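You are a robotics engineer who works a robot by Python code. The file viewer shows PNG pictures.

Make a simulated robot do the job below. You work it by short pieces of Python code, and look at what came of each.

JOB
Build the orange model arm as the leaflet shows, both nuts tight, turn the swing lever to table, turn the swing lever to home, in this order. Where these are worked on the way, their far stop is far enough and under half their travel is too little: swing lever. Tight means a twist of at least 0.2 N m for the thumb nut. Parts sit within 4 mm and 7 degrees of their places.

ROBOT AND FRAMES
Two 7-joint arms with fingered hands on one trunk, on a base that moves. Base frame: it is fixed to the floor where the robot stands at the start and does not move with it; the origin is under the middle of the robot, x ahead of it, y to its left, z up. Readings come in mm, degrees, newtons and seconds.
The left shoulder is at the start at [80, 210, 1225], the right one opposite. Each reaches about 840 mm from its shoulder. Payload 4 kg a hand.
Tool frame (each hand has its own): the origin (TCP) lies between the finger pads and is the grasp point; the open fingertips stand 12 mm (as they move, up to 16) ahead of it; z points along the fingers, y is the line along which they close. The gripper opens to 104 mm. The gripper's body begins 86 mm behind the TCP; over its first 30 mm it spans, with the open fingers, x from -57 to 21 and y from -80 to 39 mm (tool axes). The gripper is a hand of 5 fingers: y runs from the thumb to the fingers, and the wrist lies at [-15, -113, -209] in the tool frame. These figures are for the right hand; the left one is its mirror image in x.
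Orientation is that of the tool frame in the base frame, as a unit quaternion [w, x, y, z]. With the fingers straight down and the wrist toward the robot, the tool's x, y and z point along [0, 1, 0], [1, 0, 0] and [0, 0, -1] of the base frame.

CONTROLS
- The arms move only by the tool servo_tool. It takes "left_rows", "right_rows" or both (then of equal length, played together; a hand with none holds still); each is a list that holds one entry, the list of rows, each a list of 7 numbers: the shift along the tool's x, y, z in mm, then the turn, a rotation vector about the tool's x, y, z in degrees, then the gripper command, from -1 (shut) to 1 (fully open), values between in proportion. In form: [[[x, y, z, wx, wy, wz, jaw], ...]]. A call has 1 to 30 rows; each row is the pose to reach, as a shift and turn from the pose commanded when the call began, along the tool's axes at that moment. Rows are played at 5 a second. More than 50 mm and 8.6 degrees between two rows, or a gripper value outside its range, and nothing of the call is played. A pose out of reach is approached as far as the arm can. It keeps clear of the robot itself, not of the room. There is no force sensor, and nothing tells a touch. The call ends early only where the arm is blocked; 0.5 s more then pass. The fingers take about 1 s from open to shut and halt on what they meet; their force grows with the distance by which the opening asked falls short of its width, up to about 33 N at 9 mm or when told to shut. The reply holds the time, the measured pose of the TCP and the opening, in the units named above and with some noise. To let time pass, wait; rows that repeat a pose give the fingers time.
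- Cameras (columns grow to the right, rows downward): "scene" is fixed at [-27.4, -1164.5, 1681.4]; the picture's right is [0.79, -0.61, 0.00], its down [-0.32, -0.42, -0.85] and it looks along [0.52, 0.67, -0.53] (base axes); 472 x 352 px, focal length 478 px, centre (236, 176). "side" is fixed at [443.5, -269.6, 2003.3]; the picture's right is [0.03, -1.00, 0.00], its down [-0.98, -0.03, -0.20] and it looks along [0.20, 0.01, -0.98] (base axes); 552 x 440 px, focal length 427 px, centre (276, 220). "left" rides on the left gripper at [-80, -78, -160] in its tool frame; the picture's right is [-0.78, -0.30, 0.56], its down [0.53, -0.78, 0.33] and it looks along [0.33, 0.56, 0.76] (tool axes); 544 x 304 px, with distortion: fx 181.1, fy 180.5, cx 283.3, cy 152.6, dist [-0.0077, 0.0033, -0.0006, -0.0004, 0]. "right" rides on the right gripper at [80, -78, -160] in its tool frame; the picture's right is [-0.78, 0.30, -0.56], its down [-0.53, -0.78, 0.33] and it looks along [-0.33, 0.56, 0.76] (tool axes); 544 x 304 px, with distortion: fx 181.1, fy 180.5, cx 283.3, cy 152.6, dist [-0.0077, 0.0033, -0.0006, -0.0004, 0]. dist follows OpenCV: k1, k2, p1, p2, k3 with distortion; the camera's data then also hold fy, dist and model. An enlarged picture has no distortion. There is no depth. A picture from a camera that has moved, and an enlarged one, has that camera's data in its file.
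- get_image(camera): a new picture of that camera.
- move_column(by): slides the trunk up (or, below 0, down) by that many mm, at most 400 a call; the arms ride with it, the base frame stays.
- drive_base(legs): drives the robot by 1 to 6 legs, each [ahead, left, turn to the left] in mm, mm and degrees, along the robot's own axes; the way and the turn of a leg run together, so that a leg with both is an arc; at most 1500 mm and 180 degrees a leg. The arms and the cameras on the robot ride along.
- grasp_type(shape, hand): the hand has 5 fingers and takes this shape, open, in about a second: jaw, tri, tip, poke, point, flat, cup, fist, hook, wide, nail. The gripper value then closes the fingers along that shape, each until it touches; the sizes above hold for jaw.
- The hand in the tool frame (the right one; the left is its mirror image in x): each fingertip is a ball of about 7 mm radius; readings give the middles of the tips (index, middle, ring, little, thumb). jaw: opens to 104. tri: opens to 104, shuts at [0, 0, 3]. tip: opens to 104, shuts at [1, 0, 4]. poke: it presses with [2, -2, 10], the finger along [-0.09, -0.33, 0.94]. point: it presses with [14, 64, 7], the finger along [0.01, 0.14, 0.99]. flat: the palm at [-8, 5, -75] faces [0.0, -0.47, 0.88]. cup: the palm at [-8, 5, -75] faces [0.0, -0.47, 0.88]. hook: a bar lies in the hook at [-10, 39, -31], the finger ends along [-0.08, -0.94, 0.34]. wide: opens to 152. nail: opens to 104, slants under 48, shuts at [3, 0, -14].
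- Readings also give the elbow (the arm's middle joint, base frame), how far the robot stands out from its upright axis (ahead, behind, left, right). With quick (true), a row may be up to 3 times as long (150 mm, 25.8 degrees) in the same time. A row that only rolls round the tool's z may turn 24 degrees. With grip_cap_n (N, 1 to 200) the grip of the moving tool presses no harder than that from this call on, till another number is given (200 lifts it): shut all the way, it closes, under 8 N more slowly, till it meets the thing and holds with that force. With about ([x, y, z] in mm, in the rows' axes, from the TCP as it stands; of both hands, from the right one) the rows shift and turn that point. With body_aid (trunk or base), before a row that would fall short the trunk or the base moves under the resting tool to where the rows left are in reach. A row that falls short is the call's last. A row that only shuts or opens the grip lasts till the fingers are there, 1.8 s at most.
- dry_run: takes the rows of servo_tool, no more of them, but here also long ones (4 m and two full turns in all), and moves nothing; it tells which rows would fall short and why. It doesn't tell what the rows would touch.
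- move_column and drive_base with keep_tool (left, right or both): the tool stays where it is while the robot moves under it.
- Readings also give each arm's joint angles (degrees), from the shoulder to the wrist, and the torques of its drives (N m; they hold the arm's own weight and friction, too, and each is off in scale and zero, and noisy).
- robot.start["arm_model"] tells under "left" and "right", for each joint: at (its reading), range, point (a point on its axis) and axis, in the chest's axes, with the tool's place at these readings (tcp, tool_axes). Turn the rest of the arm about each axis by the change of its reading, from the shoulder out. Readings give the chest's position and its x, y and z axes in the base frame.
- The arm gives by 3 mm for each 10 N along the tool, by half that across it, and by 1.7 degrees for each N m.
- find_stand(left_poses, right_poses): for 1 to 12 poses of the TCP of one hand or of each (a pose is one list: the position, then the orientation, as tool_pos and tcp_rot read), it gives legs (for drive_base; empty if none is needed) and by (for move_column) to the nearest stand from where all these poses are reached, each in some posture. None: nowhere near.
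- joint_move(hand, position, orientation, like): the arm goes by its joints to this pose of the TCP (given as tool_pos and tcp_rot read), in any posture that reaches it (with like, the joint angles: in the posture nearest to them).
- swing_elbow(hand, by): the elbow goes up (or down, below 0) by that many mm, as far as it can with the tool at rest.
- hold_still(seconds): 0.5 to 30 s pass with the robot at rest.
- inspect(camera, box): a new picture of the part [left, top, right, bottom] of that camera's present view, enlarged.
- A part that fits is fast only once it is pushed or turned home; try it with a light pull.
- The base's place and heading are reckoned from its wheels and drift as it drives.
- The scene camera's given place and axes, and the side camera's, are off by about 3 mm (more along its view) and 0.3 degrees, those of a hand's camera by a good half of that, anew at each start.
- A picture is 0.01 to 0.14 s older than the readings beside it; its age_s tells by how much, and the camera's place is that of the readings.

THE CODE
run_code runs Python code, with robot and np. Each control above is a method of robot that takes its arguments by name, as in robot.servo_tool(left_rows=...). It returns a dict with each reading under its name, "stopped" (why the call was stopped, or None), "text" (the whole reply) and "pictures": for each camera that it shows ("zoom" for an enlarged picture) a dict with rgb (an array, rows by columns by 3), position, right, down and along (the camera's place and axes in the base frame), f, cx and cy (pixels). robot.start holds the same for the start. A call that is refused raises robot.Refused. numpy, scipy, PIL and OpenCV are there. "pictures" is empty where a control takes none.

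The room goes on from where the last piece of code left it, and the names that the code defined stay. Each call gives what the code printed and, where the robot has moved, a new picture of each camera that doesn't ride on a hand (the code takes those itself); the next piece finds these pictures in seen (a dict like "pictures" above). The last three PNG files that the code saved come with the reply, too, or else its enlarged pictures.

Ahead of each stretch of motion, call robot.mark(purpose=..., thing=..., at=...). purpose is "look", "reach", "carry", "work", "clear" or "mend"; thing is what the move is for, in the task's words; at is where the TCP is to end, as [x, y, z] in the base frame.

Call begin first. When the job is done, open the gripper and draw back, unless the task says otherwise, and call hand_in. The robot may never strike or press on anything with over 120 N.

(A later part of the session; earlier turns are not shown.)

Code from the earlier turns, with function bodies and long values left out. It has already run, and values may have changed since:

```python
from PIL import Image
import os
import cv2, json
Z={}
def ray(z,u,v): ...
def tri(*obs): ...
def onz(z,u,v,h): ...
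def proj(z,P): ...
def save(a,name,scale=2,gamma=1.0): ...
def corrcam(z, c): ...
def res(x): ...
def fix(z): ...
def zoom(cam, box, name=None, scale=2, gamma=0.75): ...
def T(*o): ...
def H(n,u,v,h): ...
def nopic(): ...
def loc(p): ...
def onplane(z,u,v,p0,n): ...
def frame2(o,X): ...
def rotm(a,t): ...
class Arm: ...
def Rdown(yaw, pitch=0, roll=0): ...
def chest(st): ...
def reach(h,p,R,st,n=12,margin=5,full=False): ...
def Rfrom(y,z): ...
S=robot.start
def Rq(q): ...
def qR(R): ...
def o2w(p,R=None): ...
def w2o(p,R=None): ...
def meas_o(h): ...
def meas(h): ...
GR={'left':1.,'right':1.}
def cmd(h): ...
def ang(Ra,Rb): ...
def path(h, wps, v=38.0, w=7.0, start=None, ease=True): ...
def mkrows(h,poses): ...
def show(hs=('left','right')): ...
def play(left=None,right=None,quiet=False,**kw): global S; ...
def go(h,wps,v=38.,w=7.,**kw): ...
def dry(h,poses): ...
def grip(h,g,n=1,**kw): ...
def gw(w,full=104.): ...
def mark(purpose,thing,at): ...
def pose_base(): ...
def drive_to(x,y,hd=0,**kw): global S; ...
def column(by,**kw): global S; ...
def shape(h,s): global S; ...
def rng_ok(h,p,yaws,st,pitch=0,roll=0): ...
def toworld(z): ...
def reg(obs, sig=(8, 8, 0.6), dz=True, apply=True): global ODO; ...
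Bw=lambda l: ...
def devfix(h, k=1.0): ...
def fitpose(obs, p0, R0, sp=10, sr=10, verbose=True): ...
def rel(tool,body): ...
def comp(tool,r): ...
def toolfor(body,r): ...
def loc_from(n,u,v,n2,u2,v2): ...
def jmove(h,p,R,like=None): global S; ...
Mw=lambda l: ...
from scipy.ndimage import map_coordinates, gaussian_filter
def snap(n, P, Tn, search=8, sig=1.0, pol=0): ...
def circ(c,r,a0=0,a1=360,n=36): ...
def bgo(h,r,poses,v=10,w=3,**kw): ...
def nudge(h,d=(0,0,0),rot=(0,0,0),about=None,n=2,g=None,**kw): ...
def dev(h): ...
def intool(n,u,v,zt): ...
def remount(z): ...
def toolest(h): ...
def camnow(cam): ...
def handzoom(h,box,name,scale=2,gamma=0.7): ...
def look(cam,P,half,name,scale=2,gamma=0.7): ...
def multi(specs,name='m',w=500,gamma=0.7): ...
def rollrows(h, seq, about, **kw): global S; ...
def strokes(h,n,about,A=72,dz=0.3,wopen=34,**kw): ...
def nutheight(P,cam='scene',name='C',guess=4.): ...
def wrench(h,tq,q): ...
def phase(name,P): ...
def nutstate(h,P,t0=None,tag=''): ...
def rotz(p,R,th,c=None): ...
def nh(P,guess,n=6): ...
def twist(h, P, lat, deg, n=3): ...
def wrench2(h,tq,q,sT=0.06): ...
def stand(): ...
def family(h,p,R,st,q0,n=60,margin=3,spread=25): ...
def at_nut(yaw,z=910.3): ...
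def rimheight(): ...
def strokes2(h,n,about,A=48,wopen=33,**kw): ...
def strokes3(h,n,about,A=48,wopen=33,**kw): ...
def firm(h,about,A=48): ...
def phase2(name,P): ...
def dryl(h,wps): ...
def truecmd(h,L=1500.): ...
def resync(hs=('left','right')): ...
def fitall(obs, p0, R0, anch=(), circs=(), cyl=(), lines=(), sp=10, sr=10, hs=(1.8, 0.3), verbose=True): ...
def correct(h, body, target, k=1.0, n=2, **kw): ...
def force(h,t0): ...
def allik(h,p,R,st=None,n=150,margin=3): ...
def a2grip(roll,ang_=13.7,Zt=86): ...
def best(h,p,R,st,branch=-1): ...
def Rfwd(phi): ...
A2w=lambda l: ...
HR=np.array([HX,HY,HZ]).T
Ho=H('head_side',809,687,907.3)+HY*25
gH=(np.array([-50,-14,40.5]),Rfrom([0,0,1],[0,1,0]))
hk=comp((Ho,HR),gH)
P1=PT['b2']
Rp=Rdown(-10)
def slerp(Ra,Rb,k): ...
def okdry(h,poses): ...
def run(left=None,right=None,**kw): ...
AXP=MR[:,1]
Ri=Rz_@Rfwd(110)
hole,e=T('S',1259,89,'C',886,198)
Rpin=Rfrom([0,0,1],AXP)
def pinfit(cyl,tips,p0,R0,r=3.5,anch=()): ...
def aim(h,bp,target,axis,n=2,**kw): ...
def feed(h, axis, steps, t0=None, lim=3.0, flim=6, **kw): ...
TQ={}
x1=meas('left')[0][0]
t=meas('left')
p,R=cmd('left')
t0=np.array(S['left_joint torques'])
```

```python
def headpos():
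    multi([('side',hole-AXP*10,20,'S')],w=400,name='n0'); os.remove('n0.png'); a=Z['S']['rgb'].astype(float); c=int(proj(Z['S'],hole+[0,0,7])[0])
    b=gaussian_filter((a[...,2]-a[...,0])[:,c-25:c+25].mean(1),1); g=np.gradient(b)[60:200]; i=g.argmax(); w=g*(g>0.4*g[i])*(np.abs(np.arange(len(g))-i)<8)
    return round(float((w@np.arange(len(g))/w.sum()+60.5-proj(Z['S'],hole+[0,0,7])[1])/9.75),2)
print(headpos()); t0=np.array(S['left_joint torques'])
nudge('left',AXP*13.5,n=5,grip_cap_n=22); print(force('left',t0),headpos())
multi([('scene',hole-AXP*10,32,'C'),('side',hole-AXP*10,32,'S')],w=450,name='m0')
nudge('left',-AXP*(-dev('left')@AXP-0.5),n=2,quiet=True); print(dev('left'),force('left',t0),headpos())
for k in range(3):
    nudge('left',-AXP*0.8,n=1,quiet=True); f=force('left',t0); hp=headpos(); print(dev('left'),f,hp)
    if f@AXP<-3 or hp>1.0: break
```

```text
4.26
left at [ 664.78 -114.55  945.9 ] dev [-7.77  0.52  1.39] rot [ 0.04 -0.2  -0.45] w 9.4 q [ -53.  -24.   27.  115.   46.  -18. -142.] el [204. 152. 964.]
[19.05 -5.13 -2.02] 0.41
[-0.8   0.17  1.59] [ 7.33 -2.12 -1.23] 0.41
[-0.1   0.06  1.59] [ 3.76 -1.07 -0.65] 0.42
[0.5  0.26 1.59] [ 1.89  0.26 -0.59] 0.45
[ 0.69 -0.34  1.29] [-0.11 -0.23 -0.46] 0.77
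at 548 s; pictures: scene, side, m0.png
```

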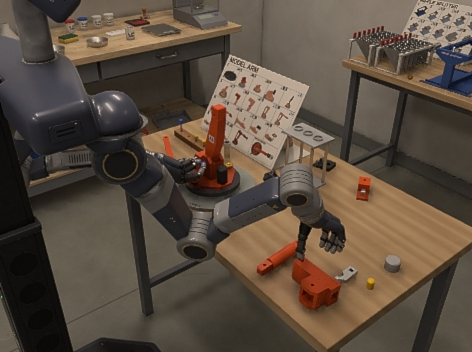

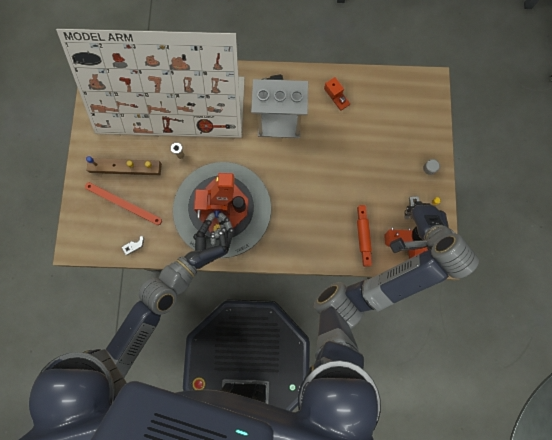

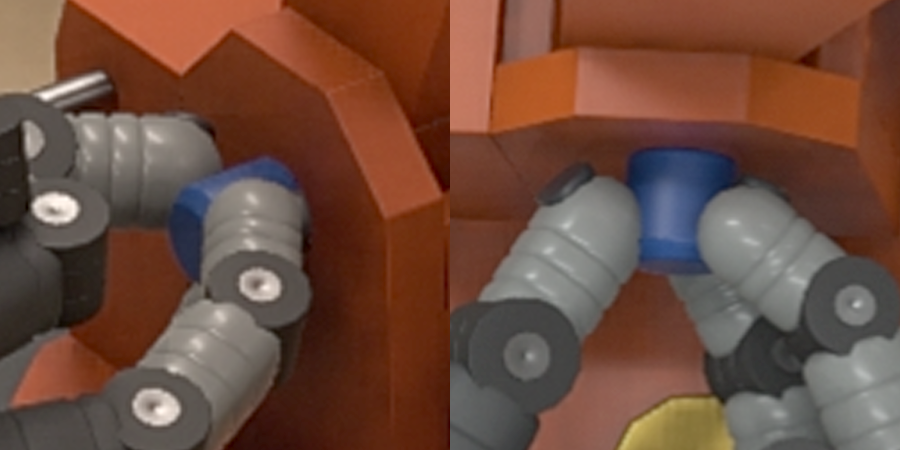

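```python
import inspect as _i
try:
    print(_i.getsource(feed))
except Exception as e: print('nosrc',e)
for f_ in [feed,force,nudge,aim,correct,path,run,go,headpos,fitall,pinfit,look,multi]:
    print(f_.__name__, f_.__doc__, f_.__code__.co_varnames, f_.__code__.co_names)
show()
print(headpos())
```

```text
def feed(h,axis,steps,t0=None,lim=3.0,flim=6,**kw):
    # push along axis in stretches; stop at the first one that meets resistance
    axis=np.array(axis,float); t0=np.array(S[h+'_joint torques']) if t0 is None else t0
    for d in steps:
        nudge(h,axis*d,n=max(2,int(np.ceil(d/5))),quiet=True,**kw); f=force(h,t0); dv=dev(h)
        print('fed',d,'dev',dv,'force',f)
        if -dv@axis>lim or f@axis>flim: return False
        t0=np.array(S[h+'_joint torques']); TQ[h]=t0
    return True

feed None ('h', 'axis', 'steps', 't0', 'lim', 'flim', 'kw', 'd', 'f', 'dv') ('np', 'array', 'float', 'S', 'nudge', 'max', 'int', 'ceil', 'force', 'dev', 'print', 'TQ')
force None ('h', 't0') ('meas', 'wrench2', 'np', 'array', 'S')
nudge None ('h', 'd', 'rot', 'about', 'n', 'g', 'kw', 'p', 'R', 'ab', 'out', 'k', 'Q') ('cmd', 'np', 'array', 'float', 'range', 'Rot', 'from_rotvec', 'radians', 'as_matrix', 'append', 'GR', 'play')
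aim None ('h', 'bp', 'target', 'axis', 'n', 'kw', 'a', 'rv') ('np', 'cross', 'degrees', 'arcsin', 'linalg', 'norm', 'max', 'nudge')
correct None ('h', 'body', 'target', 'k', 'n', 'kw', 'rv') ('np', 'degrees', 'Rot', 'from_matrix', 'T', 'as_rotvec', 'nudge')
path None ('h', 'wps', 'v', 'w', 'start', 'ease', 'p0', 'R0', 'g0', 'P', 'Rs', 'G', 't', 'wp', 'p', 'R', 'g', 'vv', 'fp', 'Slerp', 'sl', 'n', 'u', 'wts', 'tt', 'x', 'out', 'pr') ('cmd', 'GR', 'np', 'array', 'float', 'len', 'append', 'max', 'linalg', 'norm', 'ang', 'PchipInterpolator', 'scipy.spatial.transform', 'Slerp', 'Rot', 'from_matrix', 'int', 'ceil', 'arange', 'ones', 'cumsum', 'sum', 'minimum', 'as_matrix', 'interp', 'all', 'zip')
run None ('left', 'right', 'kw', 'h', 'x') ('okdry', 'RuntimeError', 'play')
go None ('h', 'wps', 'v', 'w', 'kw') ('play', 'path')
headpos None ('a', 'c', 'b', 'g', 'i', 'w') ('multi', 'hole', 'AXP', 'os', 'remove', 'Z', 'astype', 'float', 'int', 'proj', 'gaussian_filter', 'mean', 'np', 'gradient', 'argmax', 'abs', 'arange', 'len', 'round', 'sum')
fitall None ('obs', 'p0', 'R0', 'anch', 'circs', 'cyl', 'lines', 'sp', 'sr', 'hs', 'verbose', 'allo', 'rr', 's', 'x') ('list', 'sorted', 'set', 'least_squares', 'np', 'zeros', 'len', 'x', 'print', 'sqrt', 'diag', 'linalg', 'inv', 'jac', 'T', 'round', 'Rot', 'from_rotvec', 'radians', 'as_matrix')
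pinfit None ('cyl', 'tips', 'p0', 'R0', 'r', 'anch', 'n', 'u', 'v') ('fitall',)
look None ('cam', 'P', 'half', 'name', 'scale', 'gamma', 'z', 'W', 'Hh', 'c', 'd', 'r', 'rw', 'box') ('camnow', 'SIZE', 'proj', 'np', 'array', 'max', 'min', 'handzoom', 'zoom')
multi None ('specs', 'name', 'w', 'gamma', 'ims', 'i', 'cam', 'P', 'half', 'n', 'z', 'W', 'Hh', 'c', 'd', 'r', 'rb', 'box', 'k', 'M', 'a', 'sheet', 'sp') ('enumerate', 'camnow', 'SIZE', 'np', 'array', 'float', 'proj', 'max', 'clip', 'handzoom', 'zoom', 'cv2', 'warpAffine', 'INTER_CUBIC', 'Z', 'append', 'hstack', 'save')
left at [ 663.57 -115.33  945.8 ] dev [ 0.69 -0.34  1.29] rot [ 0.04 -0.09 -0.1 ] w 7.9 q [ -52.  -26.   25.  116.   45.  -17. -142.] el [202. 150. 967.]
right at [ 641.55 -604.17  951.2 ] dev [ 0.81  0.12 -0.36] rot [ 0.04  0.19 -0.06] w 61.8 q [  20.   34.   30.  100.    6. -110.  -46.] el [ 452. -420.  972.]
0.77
at 548 s; pictures: 579_zoom.png
```

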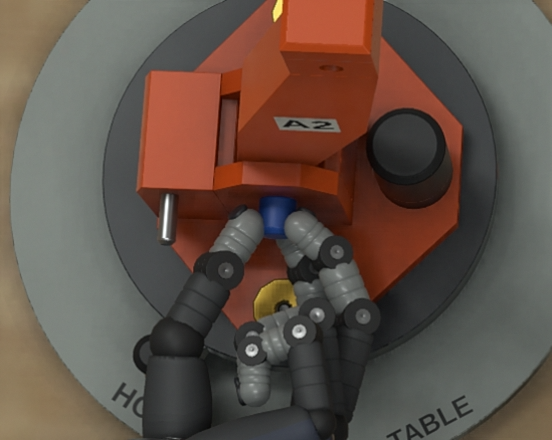

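```python
print(os.getcwd(), sorted([f for f in os.listdir('.') if f.endswith('.png')])[:300])
look('side',[990,48,990],230,'lf_a')
zoom('scene',[0,0,472,352],'all_scene',2)
zoom('side',[0,0,552,440],'all_side',2);
```

```text
/workdir/runs/start0 ['C12.png', 'C2.png', 'C6.png', 'C7.png', 'C9.png', 'L0.png', 'L1.png', 'L2.png', 'L3.png', 'L4.png', 'L6.png', 'L7.png', 'L8.png', 'L9.png', 'R0.png', 'R1.png', 'R11.png', 'R12.png', 'R2.png', 'R3.png', 'R4.png', 'R5.png', 'R6.png', 'S10.png', 'S12.png', 'S4.png', 'S6.png', 'S9.png', 'a.png', 'a2_scene.png', 'a2_side.png', 'b.png', 'c.png', 'full.png', 'full2.png', 'head_side.png', 'lj_scene.png', 'm.png', 'm0.png', 'm1.png', 'm2.png', 'm3.png', 'n.png', 'nl_side.png', 'pin_scene.png', 'pin_side.png', 'tt_scene.png', 'tt_side.png']
at 548 s; pictures: lf_a.png, all_scene.png, all_side.png
```

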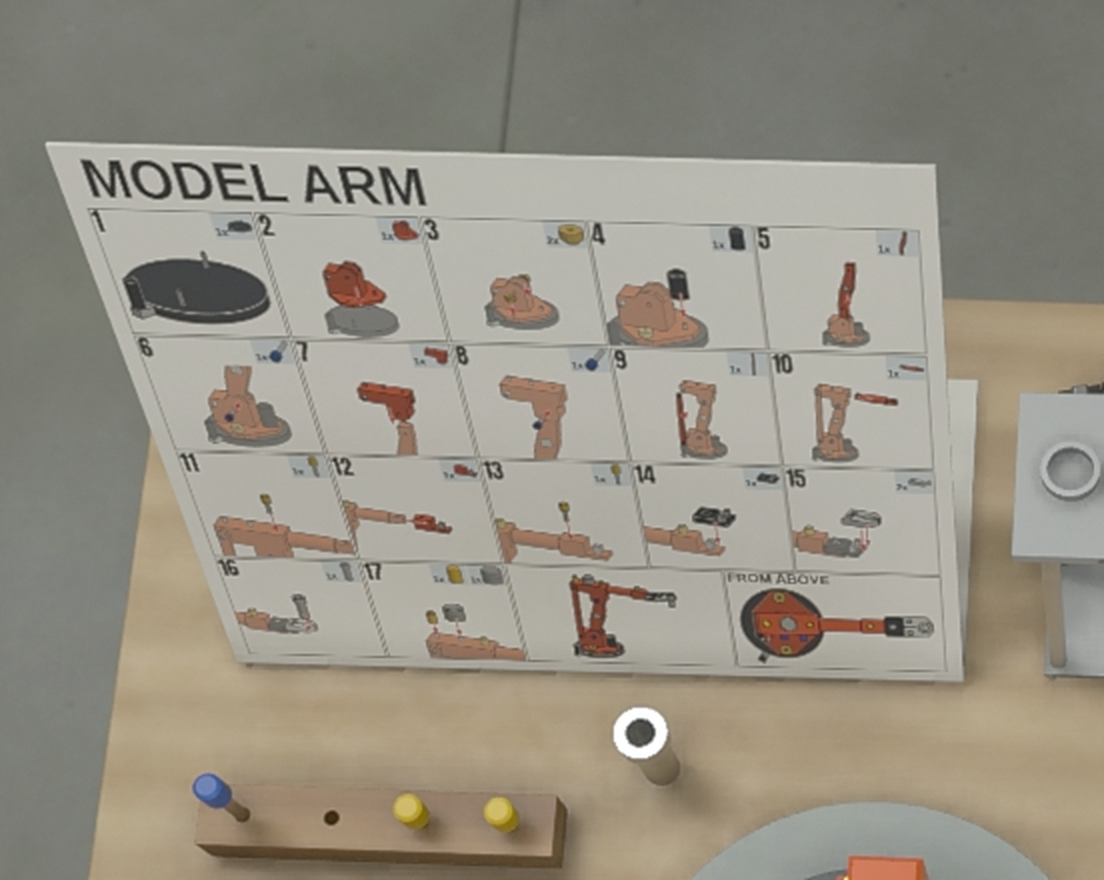

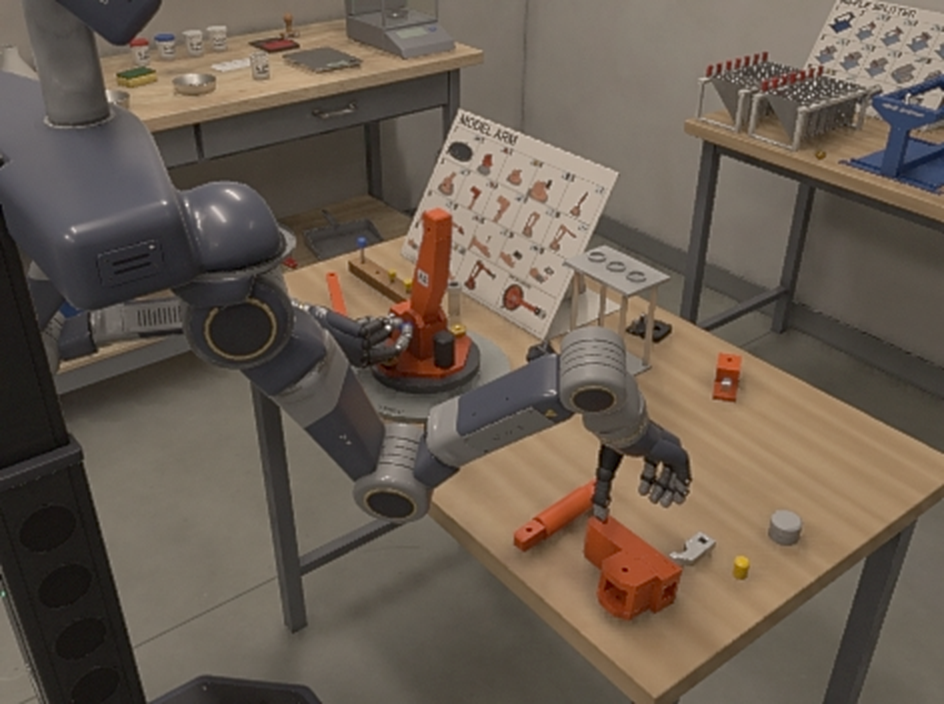

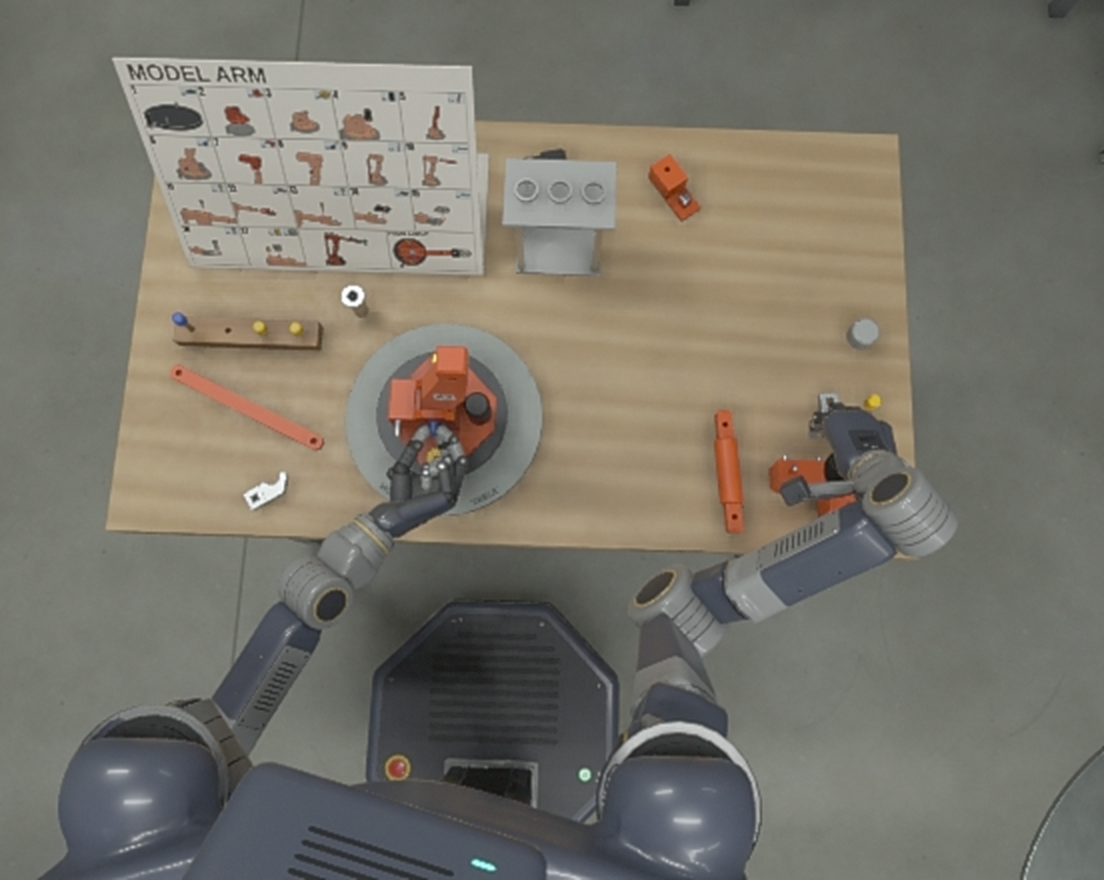

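```python
mark('work','blue pin',cmd('left')[0]-AXP*14)
t0=np.array(S['left_joint torques']); x0=meas('left')[0]
nudge('left',-AXP*2.5,n=2,quiet=True); print('moved',(meas('left')[0]-x0)@AXP,'dev',dev('left'),'F',force('left',t0),headpos())
```

```text
moved -4.094252483037316 dev [-0.89  0.6   0.39] F [0.19 0.51 1.59] 4.31
at 549 s; pictures: scene, side, 584_zoom.png
```

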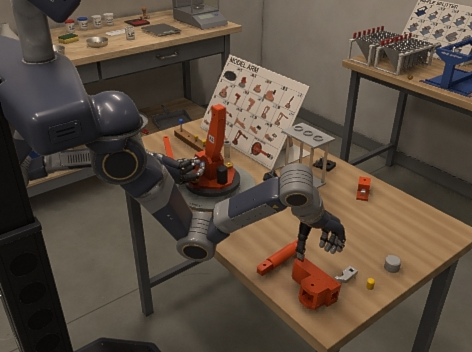

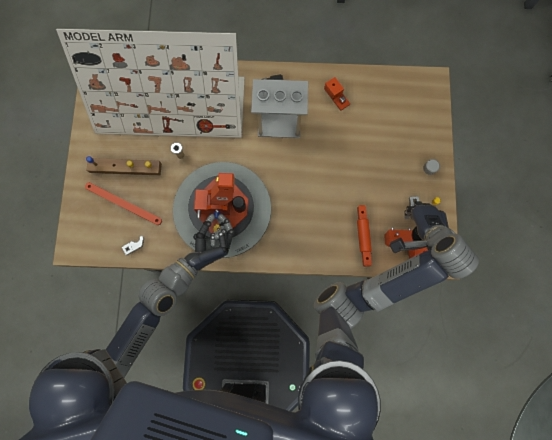

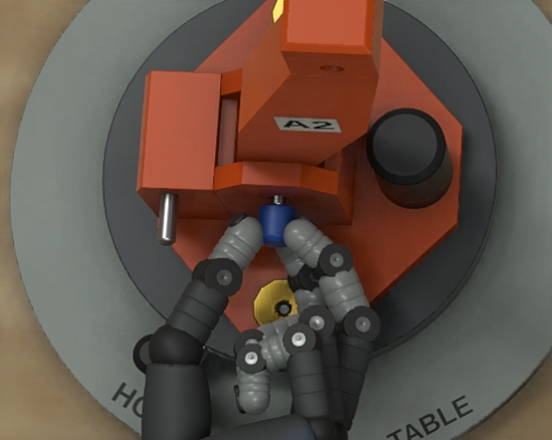

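```python
nudge('left',-AXP*11,n=3,quiet=True); print('dev',dev('left'),'F',force('left',t0))
mark('work','blue pin',hole-AXP*15)
nudge('left',AXP*11,n=3,quiet=True); t0=np.array(S['left_joint torques']); print('dev',dev('left'),headpos())
for d in [3,2,2]:
    nudge('left',AXP*d,n=2,quiet=True); print(d,'dev',dev('left'),'F',force('left',t0),headpos())
```

```text
dev [0.4  0.35 0.39] F [-0.16  0.69  1.78]
dev [-0.4   0.19  0.89] 4.04
3 dev [1.11 0.55 0.49] F [0.45 0.9  0.25] 0.76
2 dev [-0.4   0.26  0.09] F [ 3.35  0.57 -0.13] 0.42
2 dev [-2.4   0.18  0.09] F [ 9.04 -1.33  0.51] 0.41
at 553 s; pictures: scene, side, 590_zoom.png, 592_zoom.png, 594_zoom.png
```

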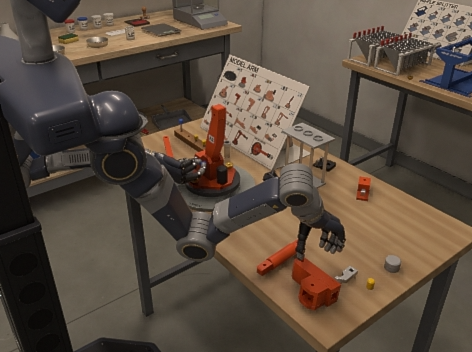

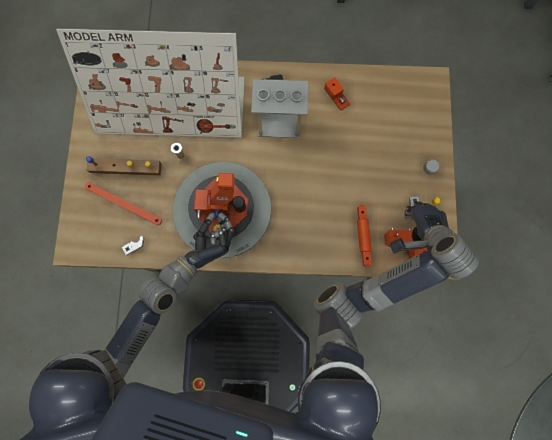

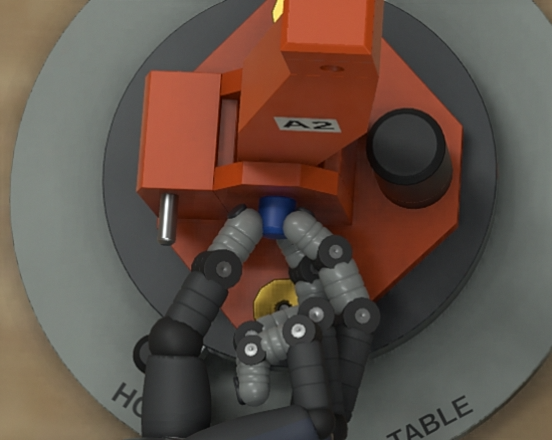

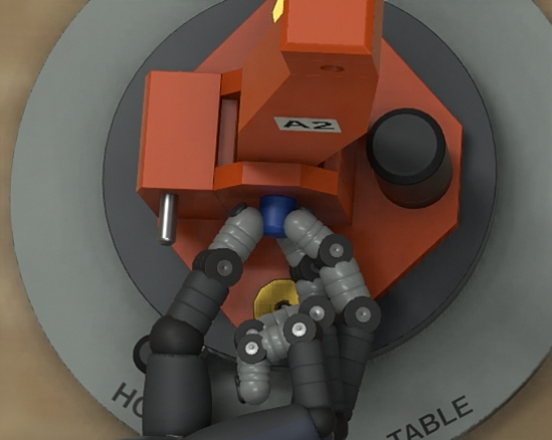

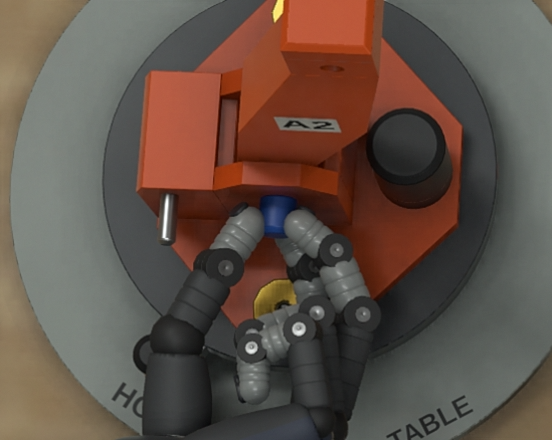

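```python
nudge('left',AXP*4,n=3,quiet=True); print('push dev',dev('left'),'F',force('left',t0),headpos())
nudge('left',-AXP*8.7,n=4,quiet=True); print('pull dev',dev('left'),'F',force('left',t0),headpos())
```

```text
push dev [-5.71 -0.3  -0.31] F [14.41 -1.73  1.1 ] 0.41
pull dev [1.62 1.45 0.49] F [ 1.17  2.04 -0.62] 0.47
at 555 s; pictures: scene, side, 597_zoom.png, 599_zoom.png
```

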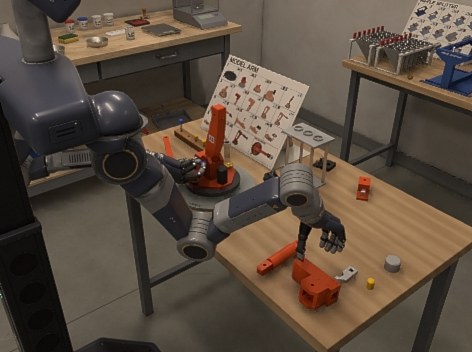

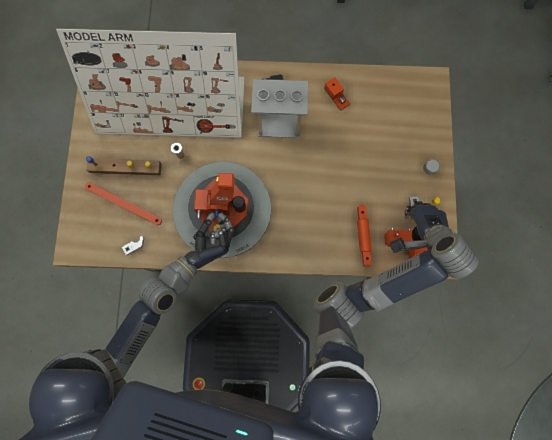

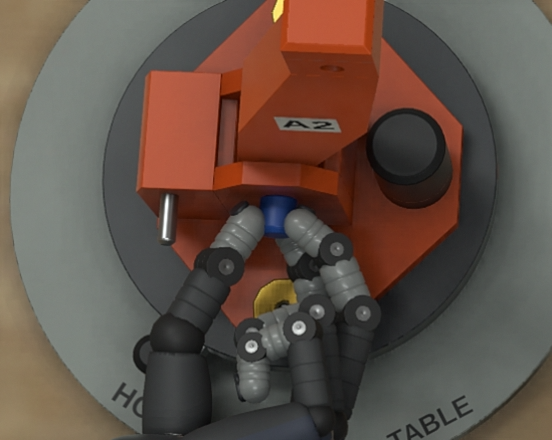

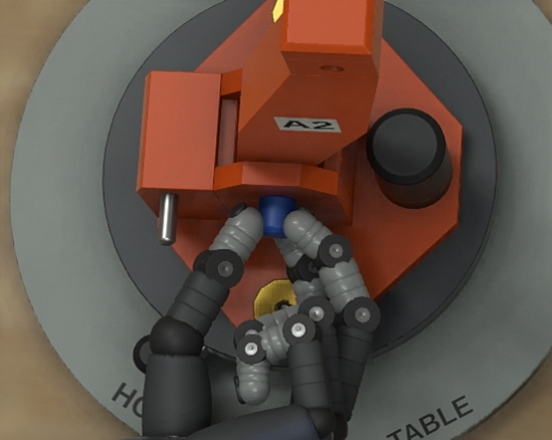

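```python
nudge('left',-AXP*1.5,n=2,quiet=True); print('pull dev',dev('left'),'F',force('left',t0),headpos())
```

```text
pull dev [-0.69  0.89 -0.01] F [-0.25  2.61 -1.39] 2.89
at 556 s; pictures: scene, side, 602_zoom.png
```

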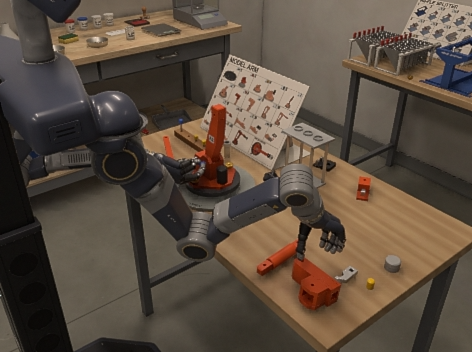

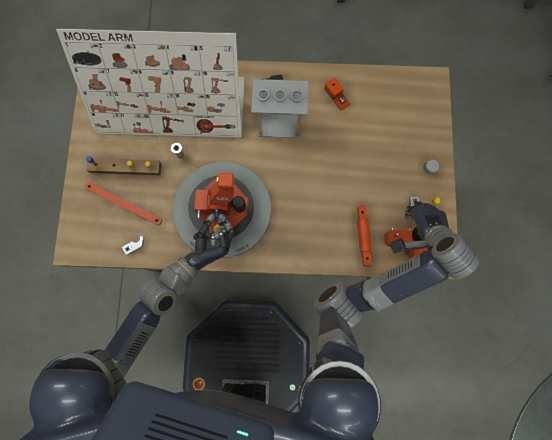

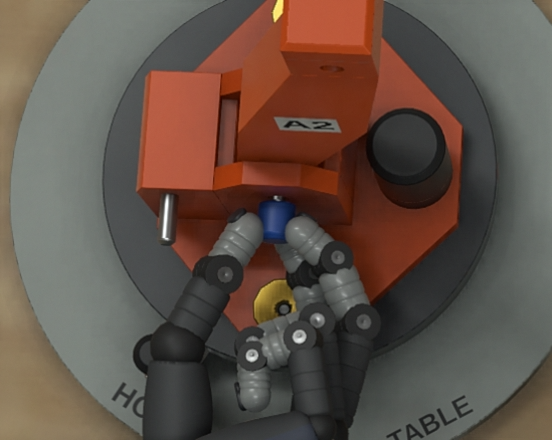

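```python
nudge('left',AXP*5,n=2,quiet=True); print('dev',dev('left'),'F',force('left',t0),headpos())
print('P1',P1,'\nRp',Rp,'\nRi',Ri,'\ngH',gH,'\nHo',Ho,'\nHR',HR,'\nhk',hk, '\nRpin',Rpin)
multi([('right',Ho+HR@[-30,0,25],90,'R'),('side',Ho+HR@[-30,0,25],90,'S'),('scene',Ho+HR@[-30,0,25],90,'C')],w=520,name='m')
def overlay(specs,body,segs,name='ov',col=(0,255,0)):
    sheet=Z[specs[0]]['rgb'].copy(); sheet=(255*(sheet/255.)**0.7).astype(np.uint8).copy(); w=sheet.shape[0]
    for i,n in enumerate(specs):
        lay=sheet.copy()
        for a_,b_ in segs:
            u=proj(Z[n],body[0]+body[1]@np.array(a_,float)); v=proj(Z[n],body[0]+body[1]@np.array(b_,float))
            cv2.line(lay,tuple(np.round((u-0.5)*16).astype(int)),tuple(np.round((v-0.5)*16).astype(int)),col,1,cv2.LINE_AA,4)
        sheet[:,i*w:(i+1)*w]=lay[:,i*w:(i+1)*w]
    Image.fromarray(sheet).save(name+'.png')
def boxsegs(x0,x1,y0,y1,z0,z1):
    V=[(x,y,z) for x in(x0,x1) for y in(y0,y1) for z in(z0,z1)]
    return [(a,b) for i,a in enumerate(V) for b in V[i+1:] if sum(np.array(a)!=np.array(b))==1]
HS=boxsegs(-90,34,-25,25,24,57)+boxsegs(-26,26,-25,25,-19,24)+[((0,-25,0),(0,25,0)),((-74,-25,42.5),(-74,-46,42.5)),((-74,0,57),(-74,0,66)),((-29,0,57),(-29,0,66))]
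overlay(['R','S','C'],(Ho,HR),HS)
```

```text
dev [-2.    0.08  0.79] F [ 7.02 -1.86 -1.29] 0.46
P1 [814.03 186.03 922.54] 
Rp [[ 0.17  0.98  0.  ]
 [ 0.98 -0.17  0.  ]
 [ 0.    0.   -1.  ]] 
Ri [[-0.   -0.01  1.  ]
 [-0.34 -0.94 -0.01]
 [ 0.94 -0.34  0.  ]] 
gH (array([-50. , -14. ,  40.5]), array([[-1.,  0.,  0.],
       [ 0.,  0.,  1.],
       [ 0.,  1.,  0.]])) 
Ho [ 592.28 -654.2   882.45] 
HR [[-0.   -0.11  0.99]
 [-1.    0.   -0.  ]
 [ 0.   -0.99 -0.11]] 
hk (array([ 634.16, -604.27,  891.92]), array([[ 0.  ,  0.99, -0.11],
       [ 1.  , -0.  ,  0.  ],
       [ 0.  , -0.11, -0.99]])) 
Rpin [[ 0.01  0.    1.  ]
 [ 1.    0.   -0.01]
 [-0.    1.    0.  ]]
at 557 s; pictures: scene, side, m.png, ov.png
```

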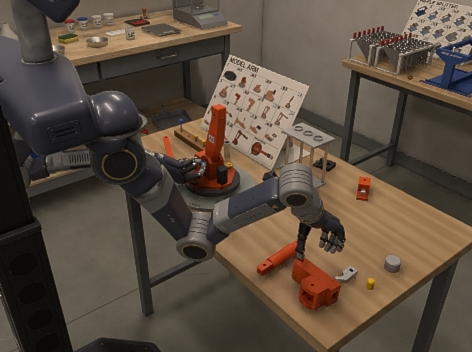

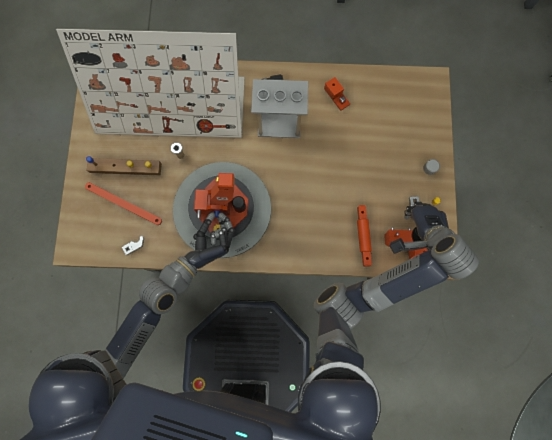

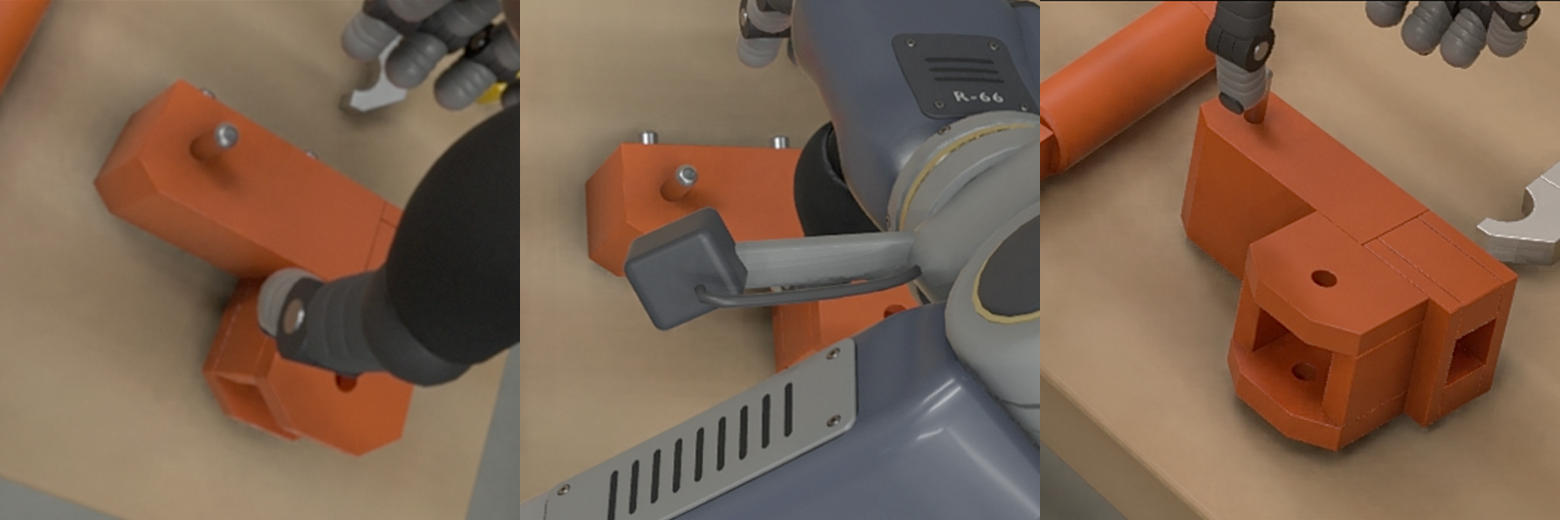

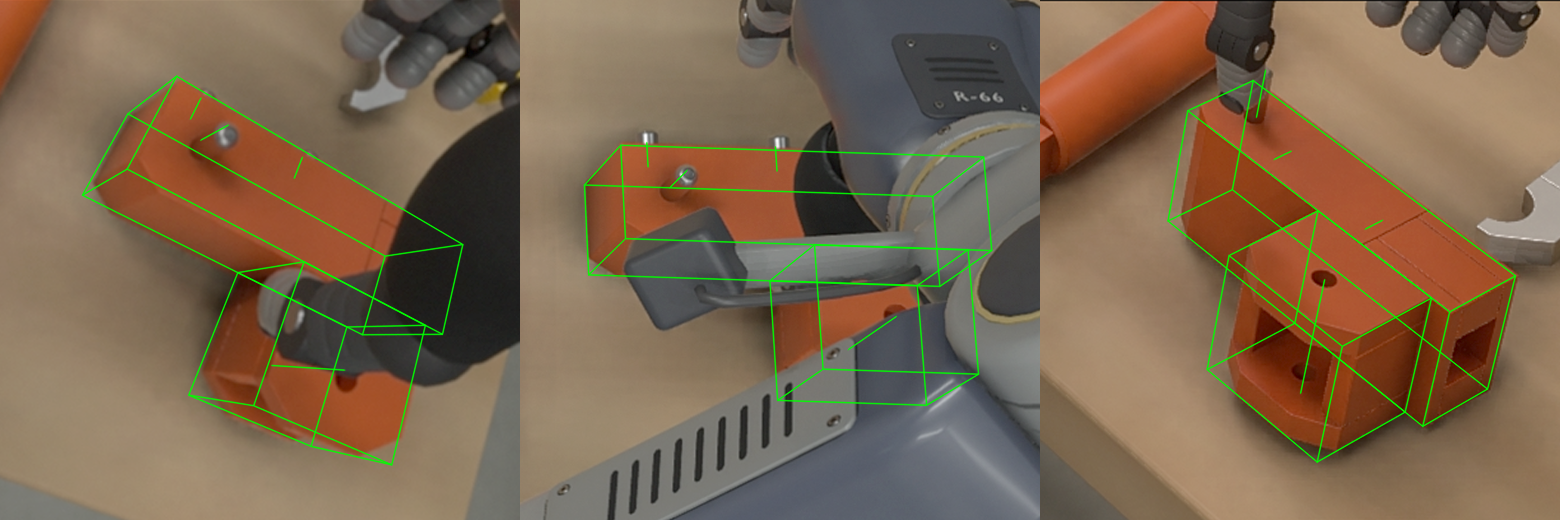

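```python
P2=np.array([814.3,235.9,922.5])
p,R=cmd('left')
mark('clear','blue pin',p-AXP*55)
play(left=[(p-AXP*1.5,R,gw(26))]*3,quiet=True)
pl=path('left',[(p-AXP*45+[0,0,6],R,gw(30),22),(np.array([605,-70,1010.]),slerp(R,Rp,0.15),gw(34)),(np.array([670,100,1030.]),slerp(R,Rp,0.6),gw(34)),(P2+[-12,-10,70],Rp,gw(34)),(P2+[0,0,30],Rp,gw(34),22)])
pr=path('right',[(hk[0],hk[1],gw(56),12)])
print(len(pl),len(pr)); print(okdry('left',pl),okdry('right',pr))
```

```text
24 6
True True
at 558 s; pictures: scene, side
```

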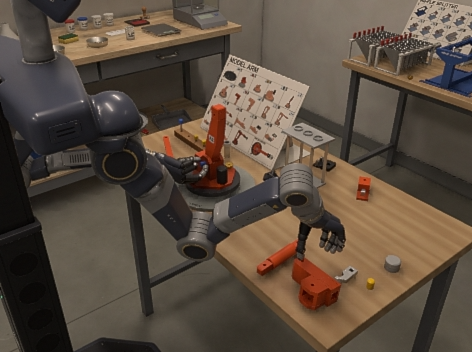

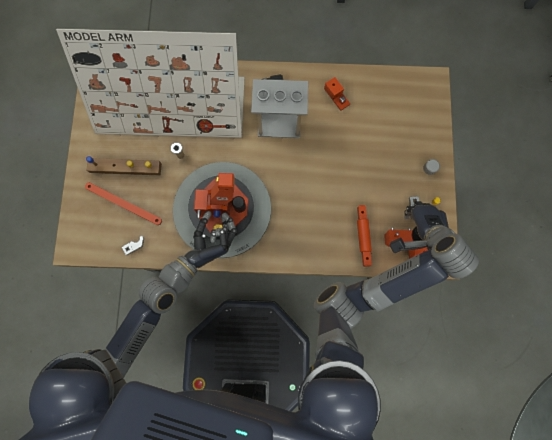

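```python
mark('reach','head and second blue pin',hk[0])
pr=[(*cmd('right'),GR['right'])]*(len(pl)-len(pr)-2)+pr
play(left=pl,right=pr)
print(headpos())
multi([('left',P2,45,'L'),('side',P2,45,'S'),('right',hk[0],70,'R'),('scene',hk[0],70,'C')],w=420,name='m')
print(proj(Z['L'],P2),proj(Z['S'],P2))
```

```text
left at [814.75 235.57 953.2 ] dev [ 0.45 -0.33  0.7 ] rot [-0.07  0.09 -0.06] w 33.2 q [ 18.  48.  20.  70.  11. -89. -42.] el [ 496.  105. 1016.]
right at [ 633.95 -603.96  891.1 ] dev [-0.2   0.31 -0.82] rot [ 0.04  0.19 -0.06] w 55.2 q [  18.   26.   34.   98.   10. -100.  -49.] el [ 414. -400.  951.]
0.47
[210. 210.] [630. 210.]
at 564 s; pictures: scene, side, m.png
```

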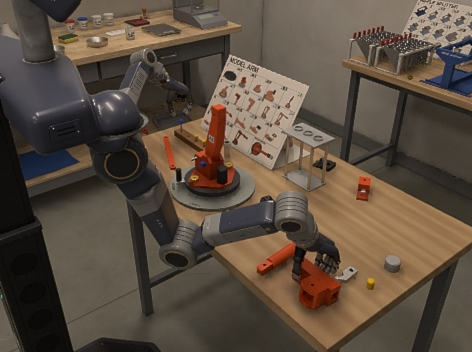

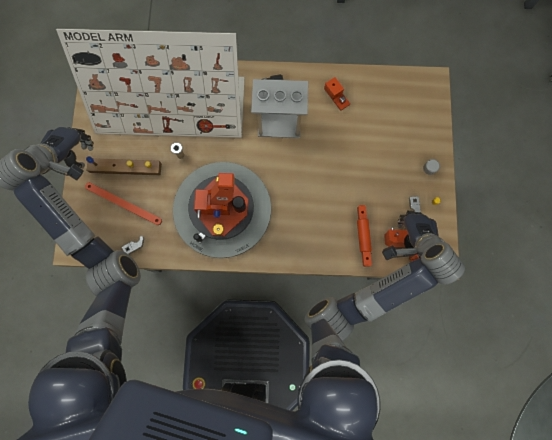

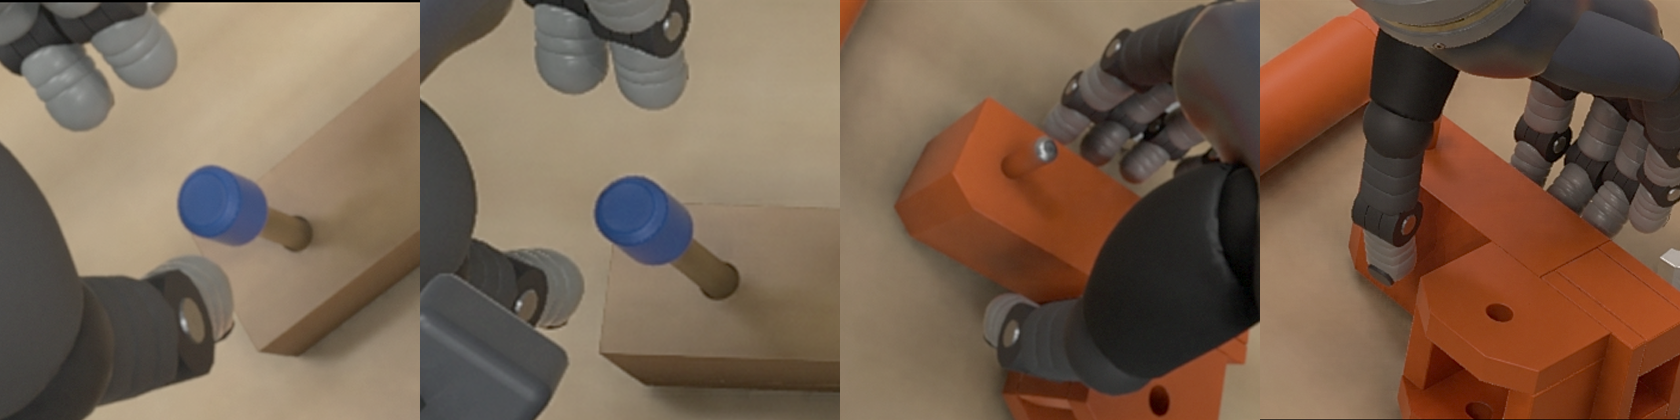

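```python
P2L=H('L',208,200,922.5); print(P2L)
grip('right',-1,grip_cap_n=200)
mark('reach','second blue pin',P2L)
run(left=path('left',[(P2L+[0,0,-1.3],Rp,gw(28),12)]),grip_cap_n=16)
multi([('left',P2,45,'L'),('side',P2,45,'S'),('right',hk[0],70,'R'),('scene',hk[0],70,'C')],w=420,name='m')
print(S['right_fingertips'] if 'right_fingertips' in S else [k for k in S])
```

```text
[816.39 235.11 922.5 ]
right at [ 633.85 -604.16  891.  ] dev [-0.3   0.12 -0.92] rot [ 0.04  0.19 -0.06] w 23.2 q [  18.   26.   34.   98.   10. -100.  -49.] el [ 414. -400.  951.]
left at [816.67 237.24 920.  ] dev [ 0.29  2.13 -1.2 ] rot [-0.16  0.02 -0.06] w 26.8 q [ 18.  46.  20.  68.  11. -85. -44.] el [ 488.   99. 1008.]
[[4.5, 20.6, 3.8], [-11.4, 20.4, 3.7], [-27.6, 17.8, 1.1], [-43.0, 16.4, -12.5], [2.6, -22.2, 3.3]]
at 567 s; pictures: scene, side, m.png
```

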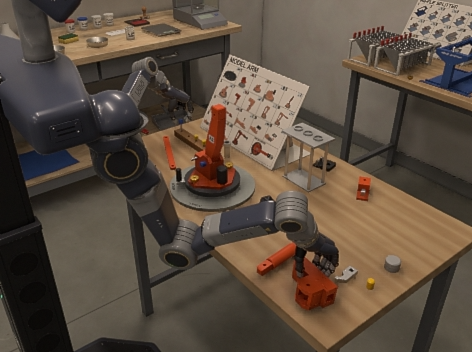

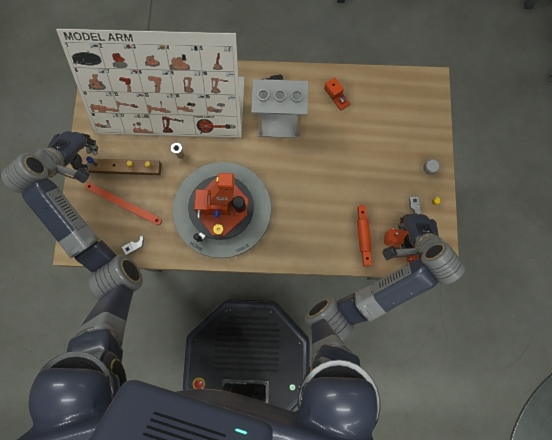

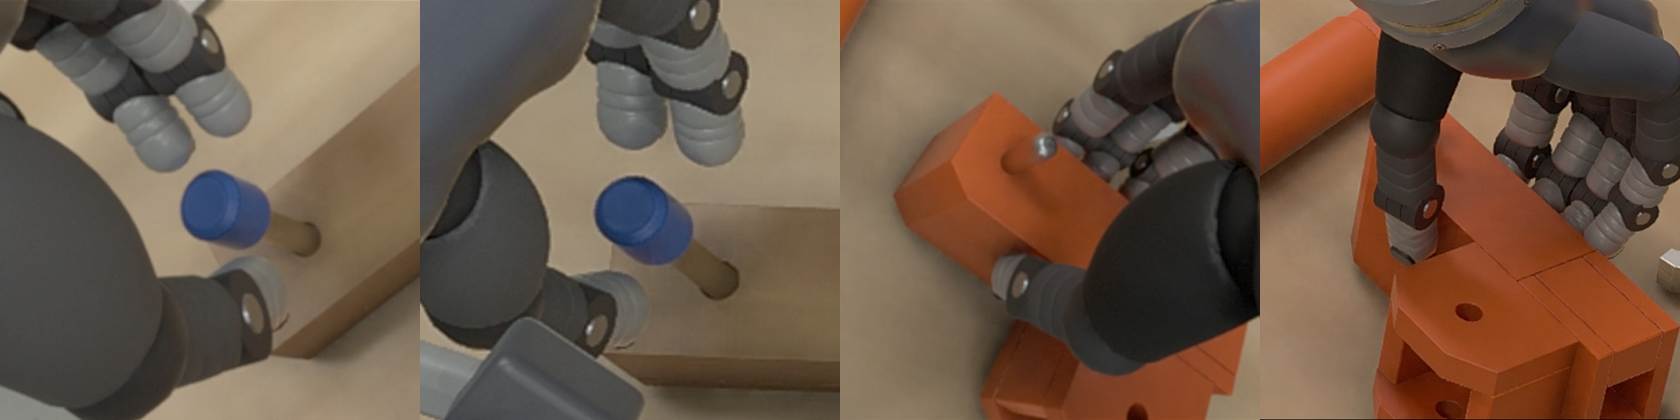

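```python
grip('left',-1,grip_cap_n=16)
print(S['left_fingertips'])
mark('carry','head',Mw([39.8-50,-14,59.6+172+40.5]))
pL,RL=cmd('left'); pR,RR=cmd('right')
run(left=path('left',[(pL+[0,0,45],RL,-1,10)]),right=path('right',[(pR+[0,0,45],RR,-1,10)]))
print(S['left_fingertips'],S['right_fingertips'])
multi([('left',meas('left')[0]-[0,0,20],55,'L'),('right',meas('right')[0],90,'R'),('scene',meas('right')[0]+[-10,-30,0],90,'C')],w=520,name='m')
```

```text
left at [816.37 237.24 920.2 ] dev [-0.01  2.13 -1.  ] rot [-0.07  0.09 -0.06] w 8.5 q [ 18.  46.  20.  68.  11. -85. -44.] el [ 491.  106. 1006.]
[[-9.3, 7.4, 4.2], [10.4, 12.3, 3.9], [24.4, -7.0, -58.1], [36.5, -8.2, -63.9], [-1.0, -10.9, 2.9]]
left at [816.94 234.63 967.5 ] dev [ 0.55 -0.48  1.3 ] rot [-0.07  0.09 -0.06] w 8.9 q [ 18.  50.  19.  70.  10. -91. -42.] el [ 506.  109. 1024.]
right at [ 634.44 -605.17  936.5 ] dev [ 0.28 -0.89 -0.42] rot [ 0.19  0.18 -0.23] w 21.7 q [  20.   32.   32.  100.    7. -108.  -48.] el [ 441. -412.  964.]
[[-7.8, 8.1, 4.0], [8.8, 11.3, 3.9], [25.0, -4.9, -65.8], [36.6, -5.7, -69.9], [-1.0, -10.9, 2.9]] [[7.5, 19.0, 4.5], [-10.8, 19.4, 4.3], [-27.5, 19.9, 1.8], [-43.0, 18.8, -11.4], [-0.7, -24.0, 2.4]]
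at 570 s; pictures: scene, side, m.png
```

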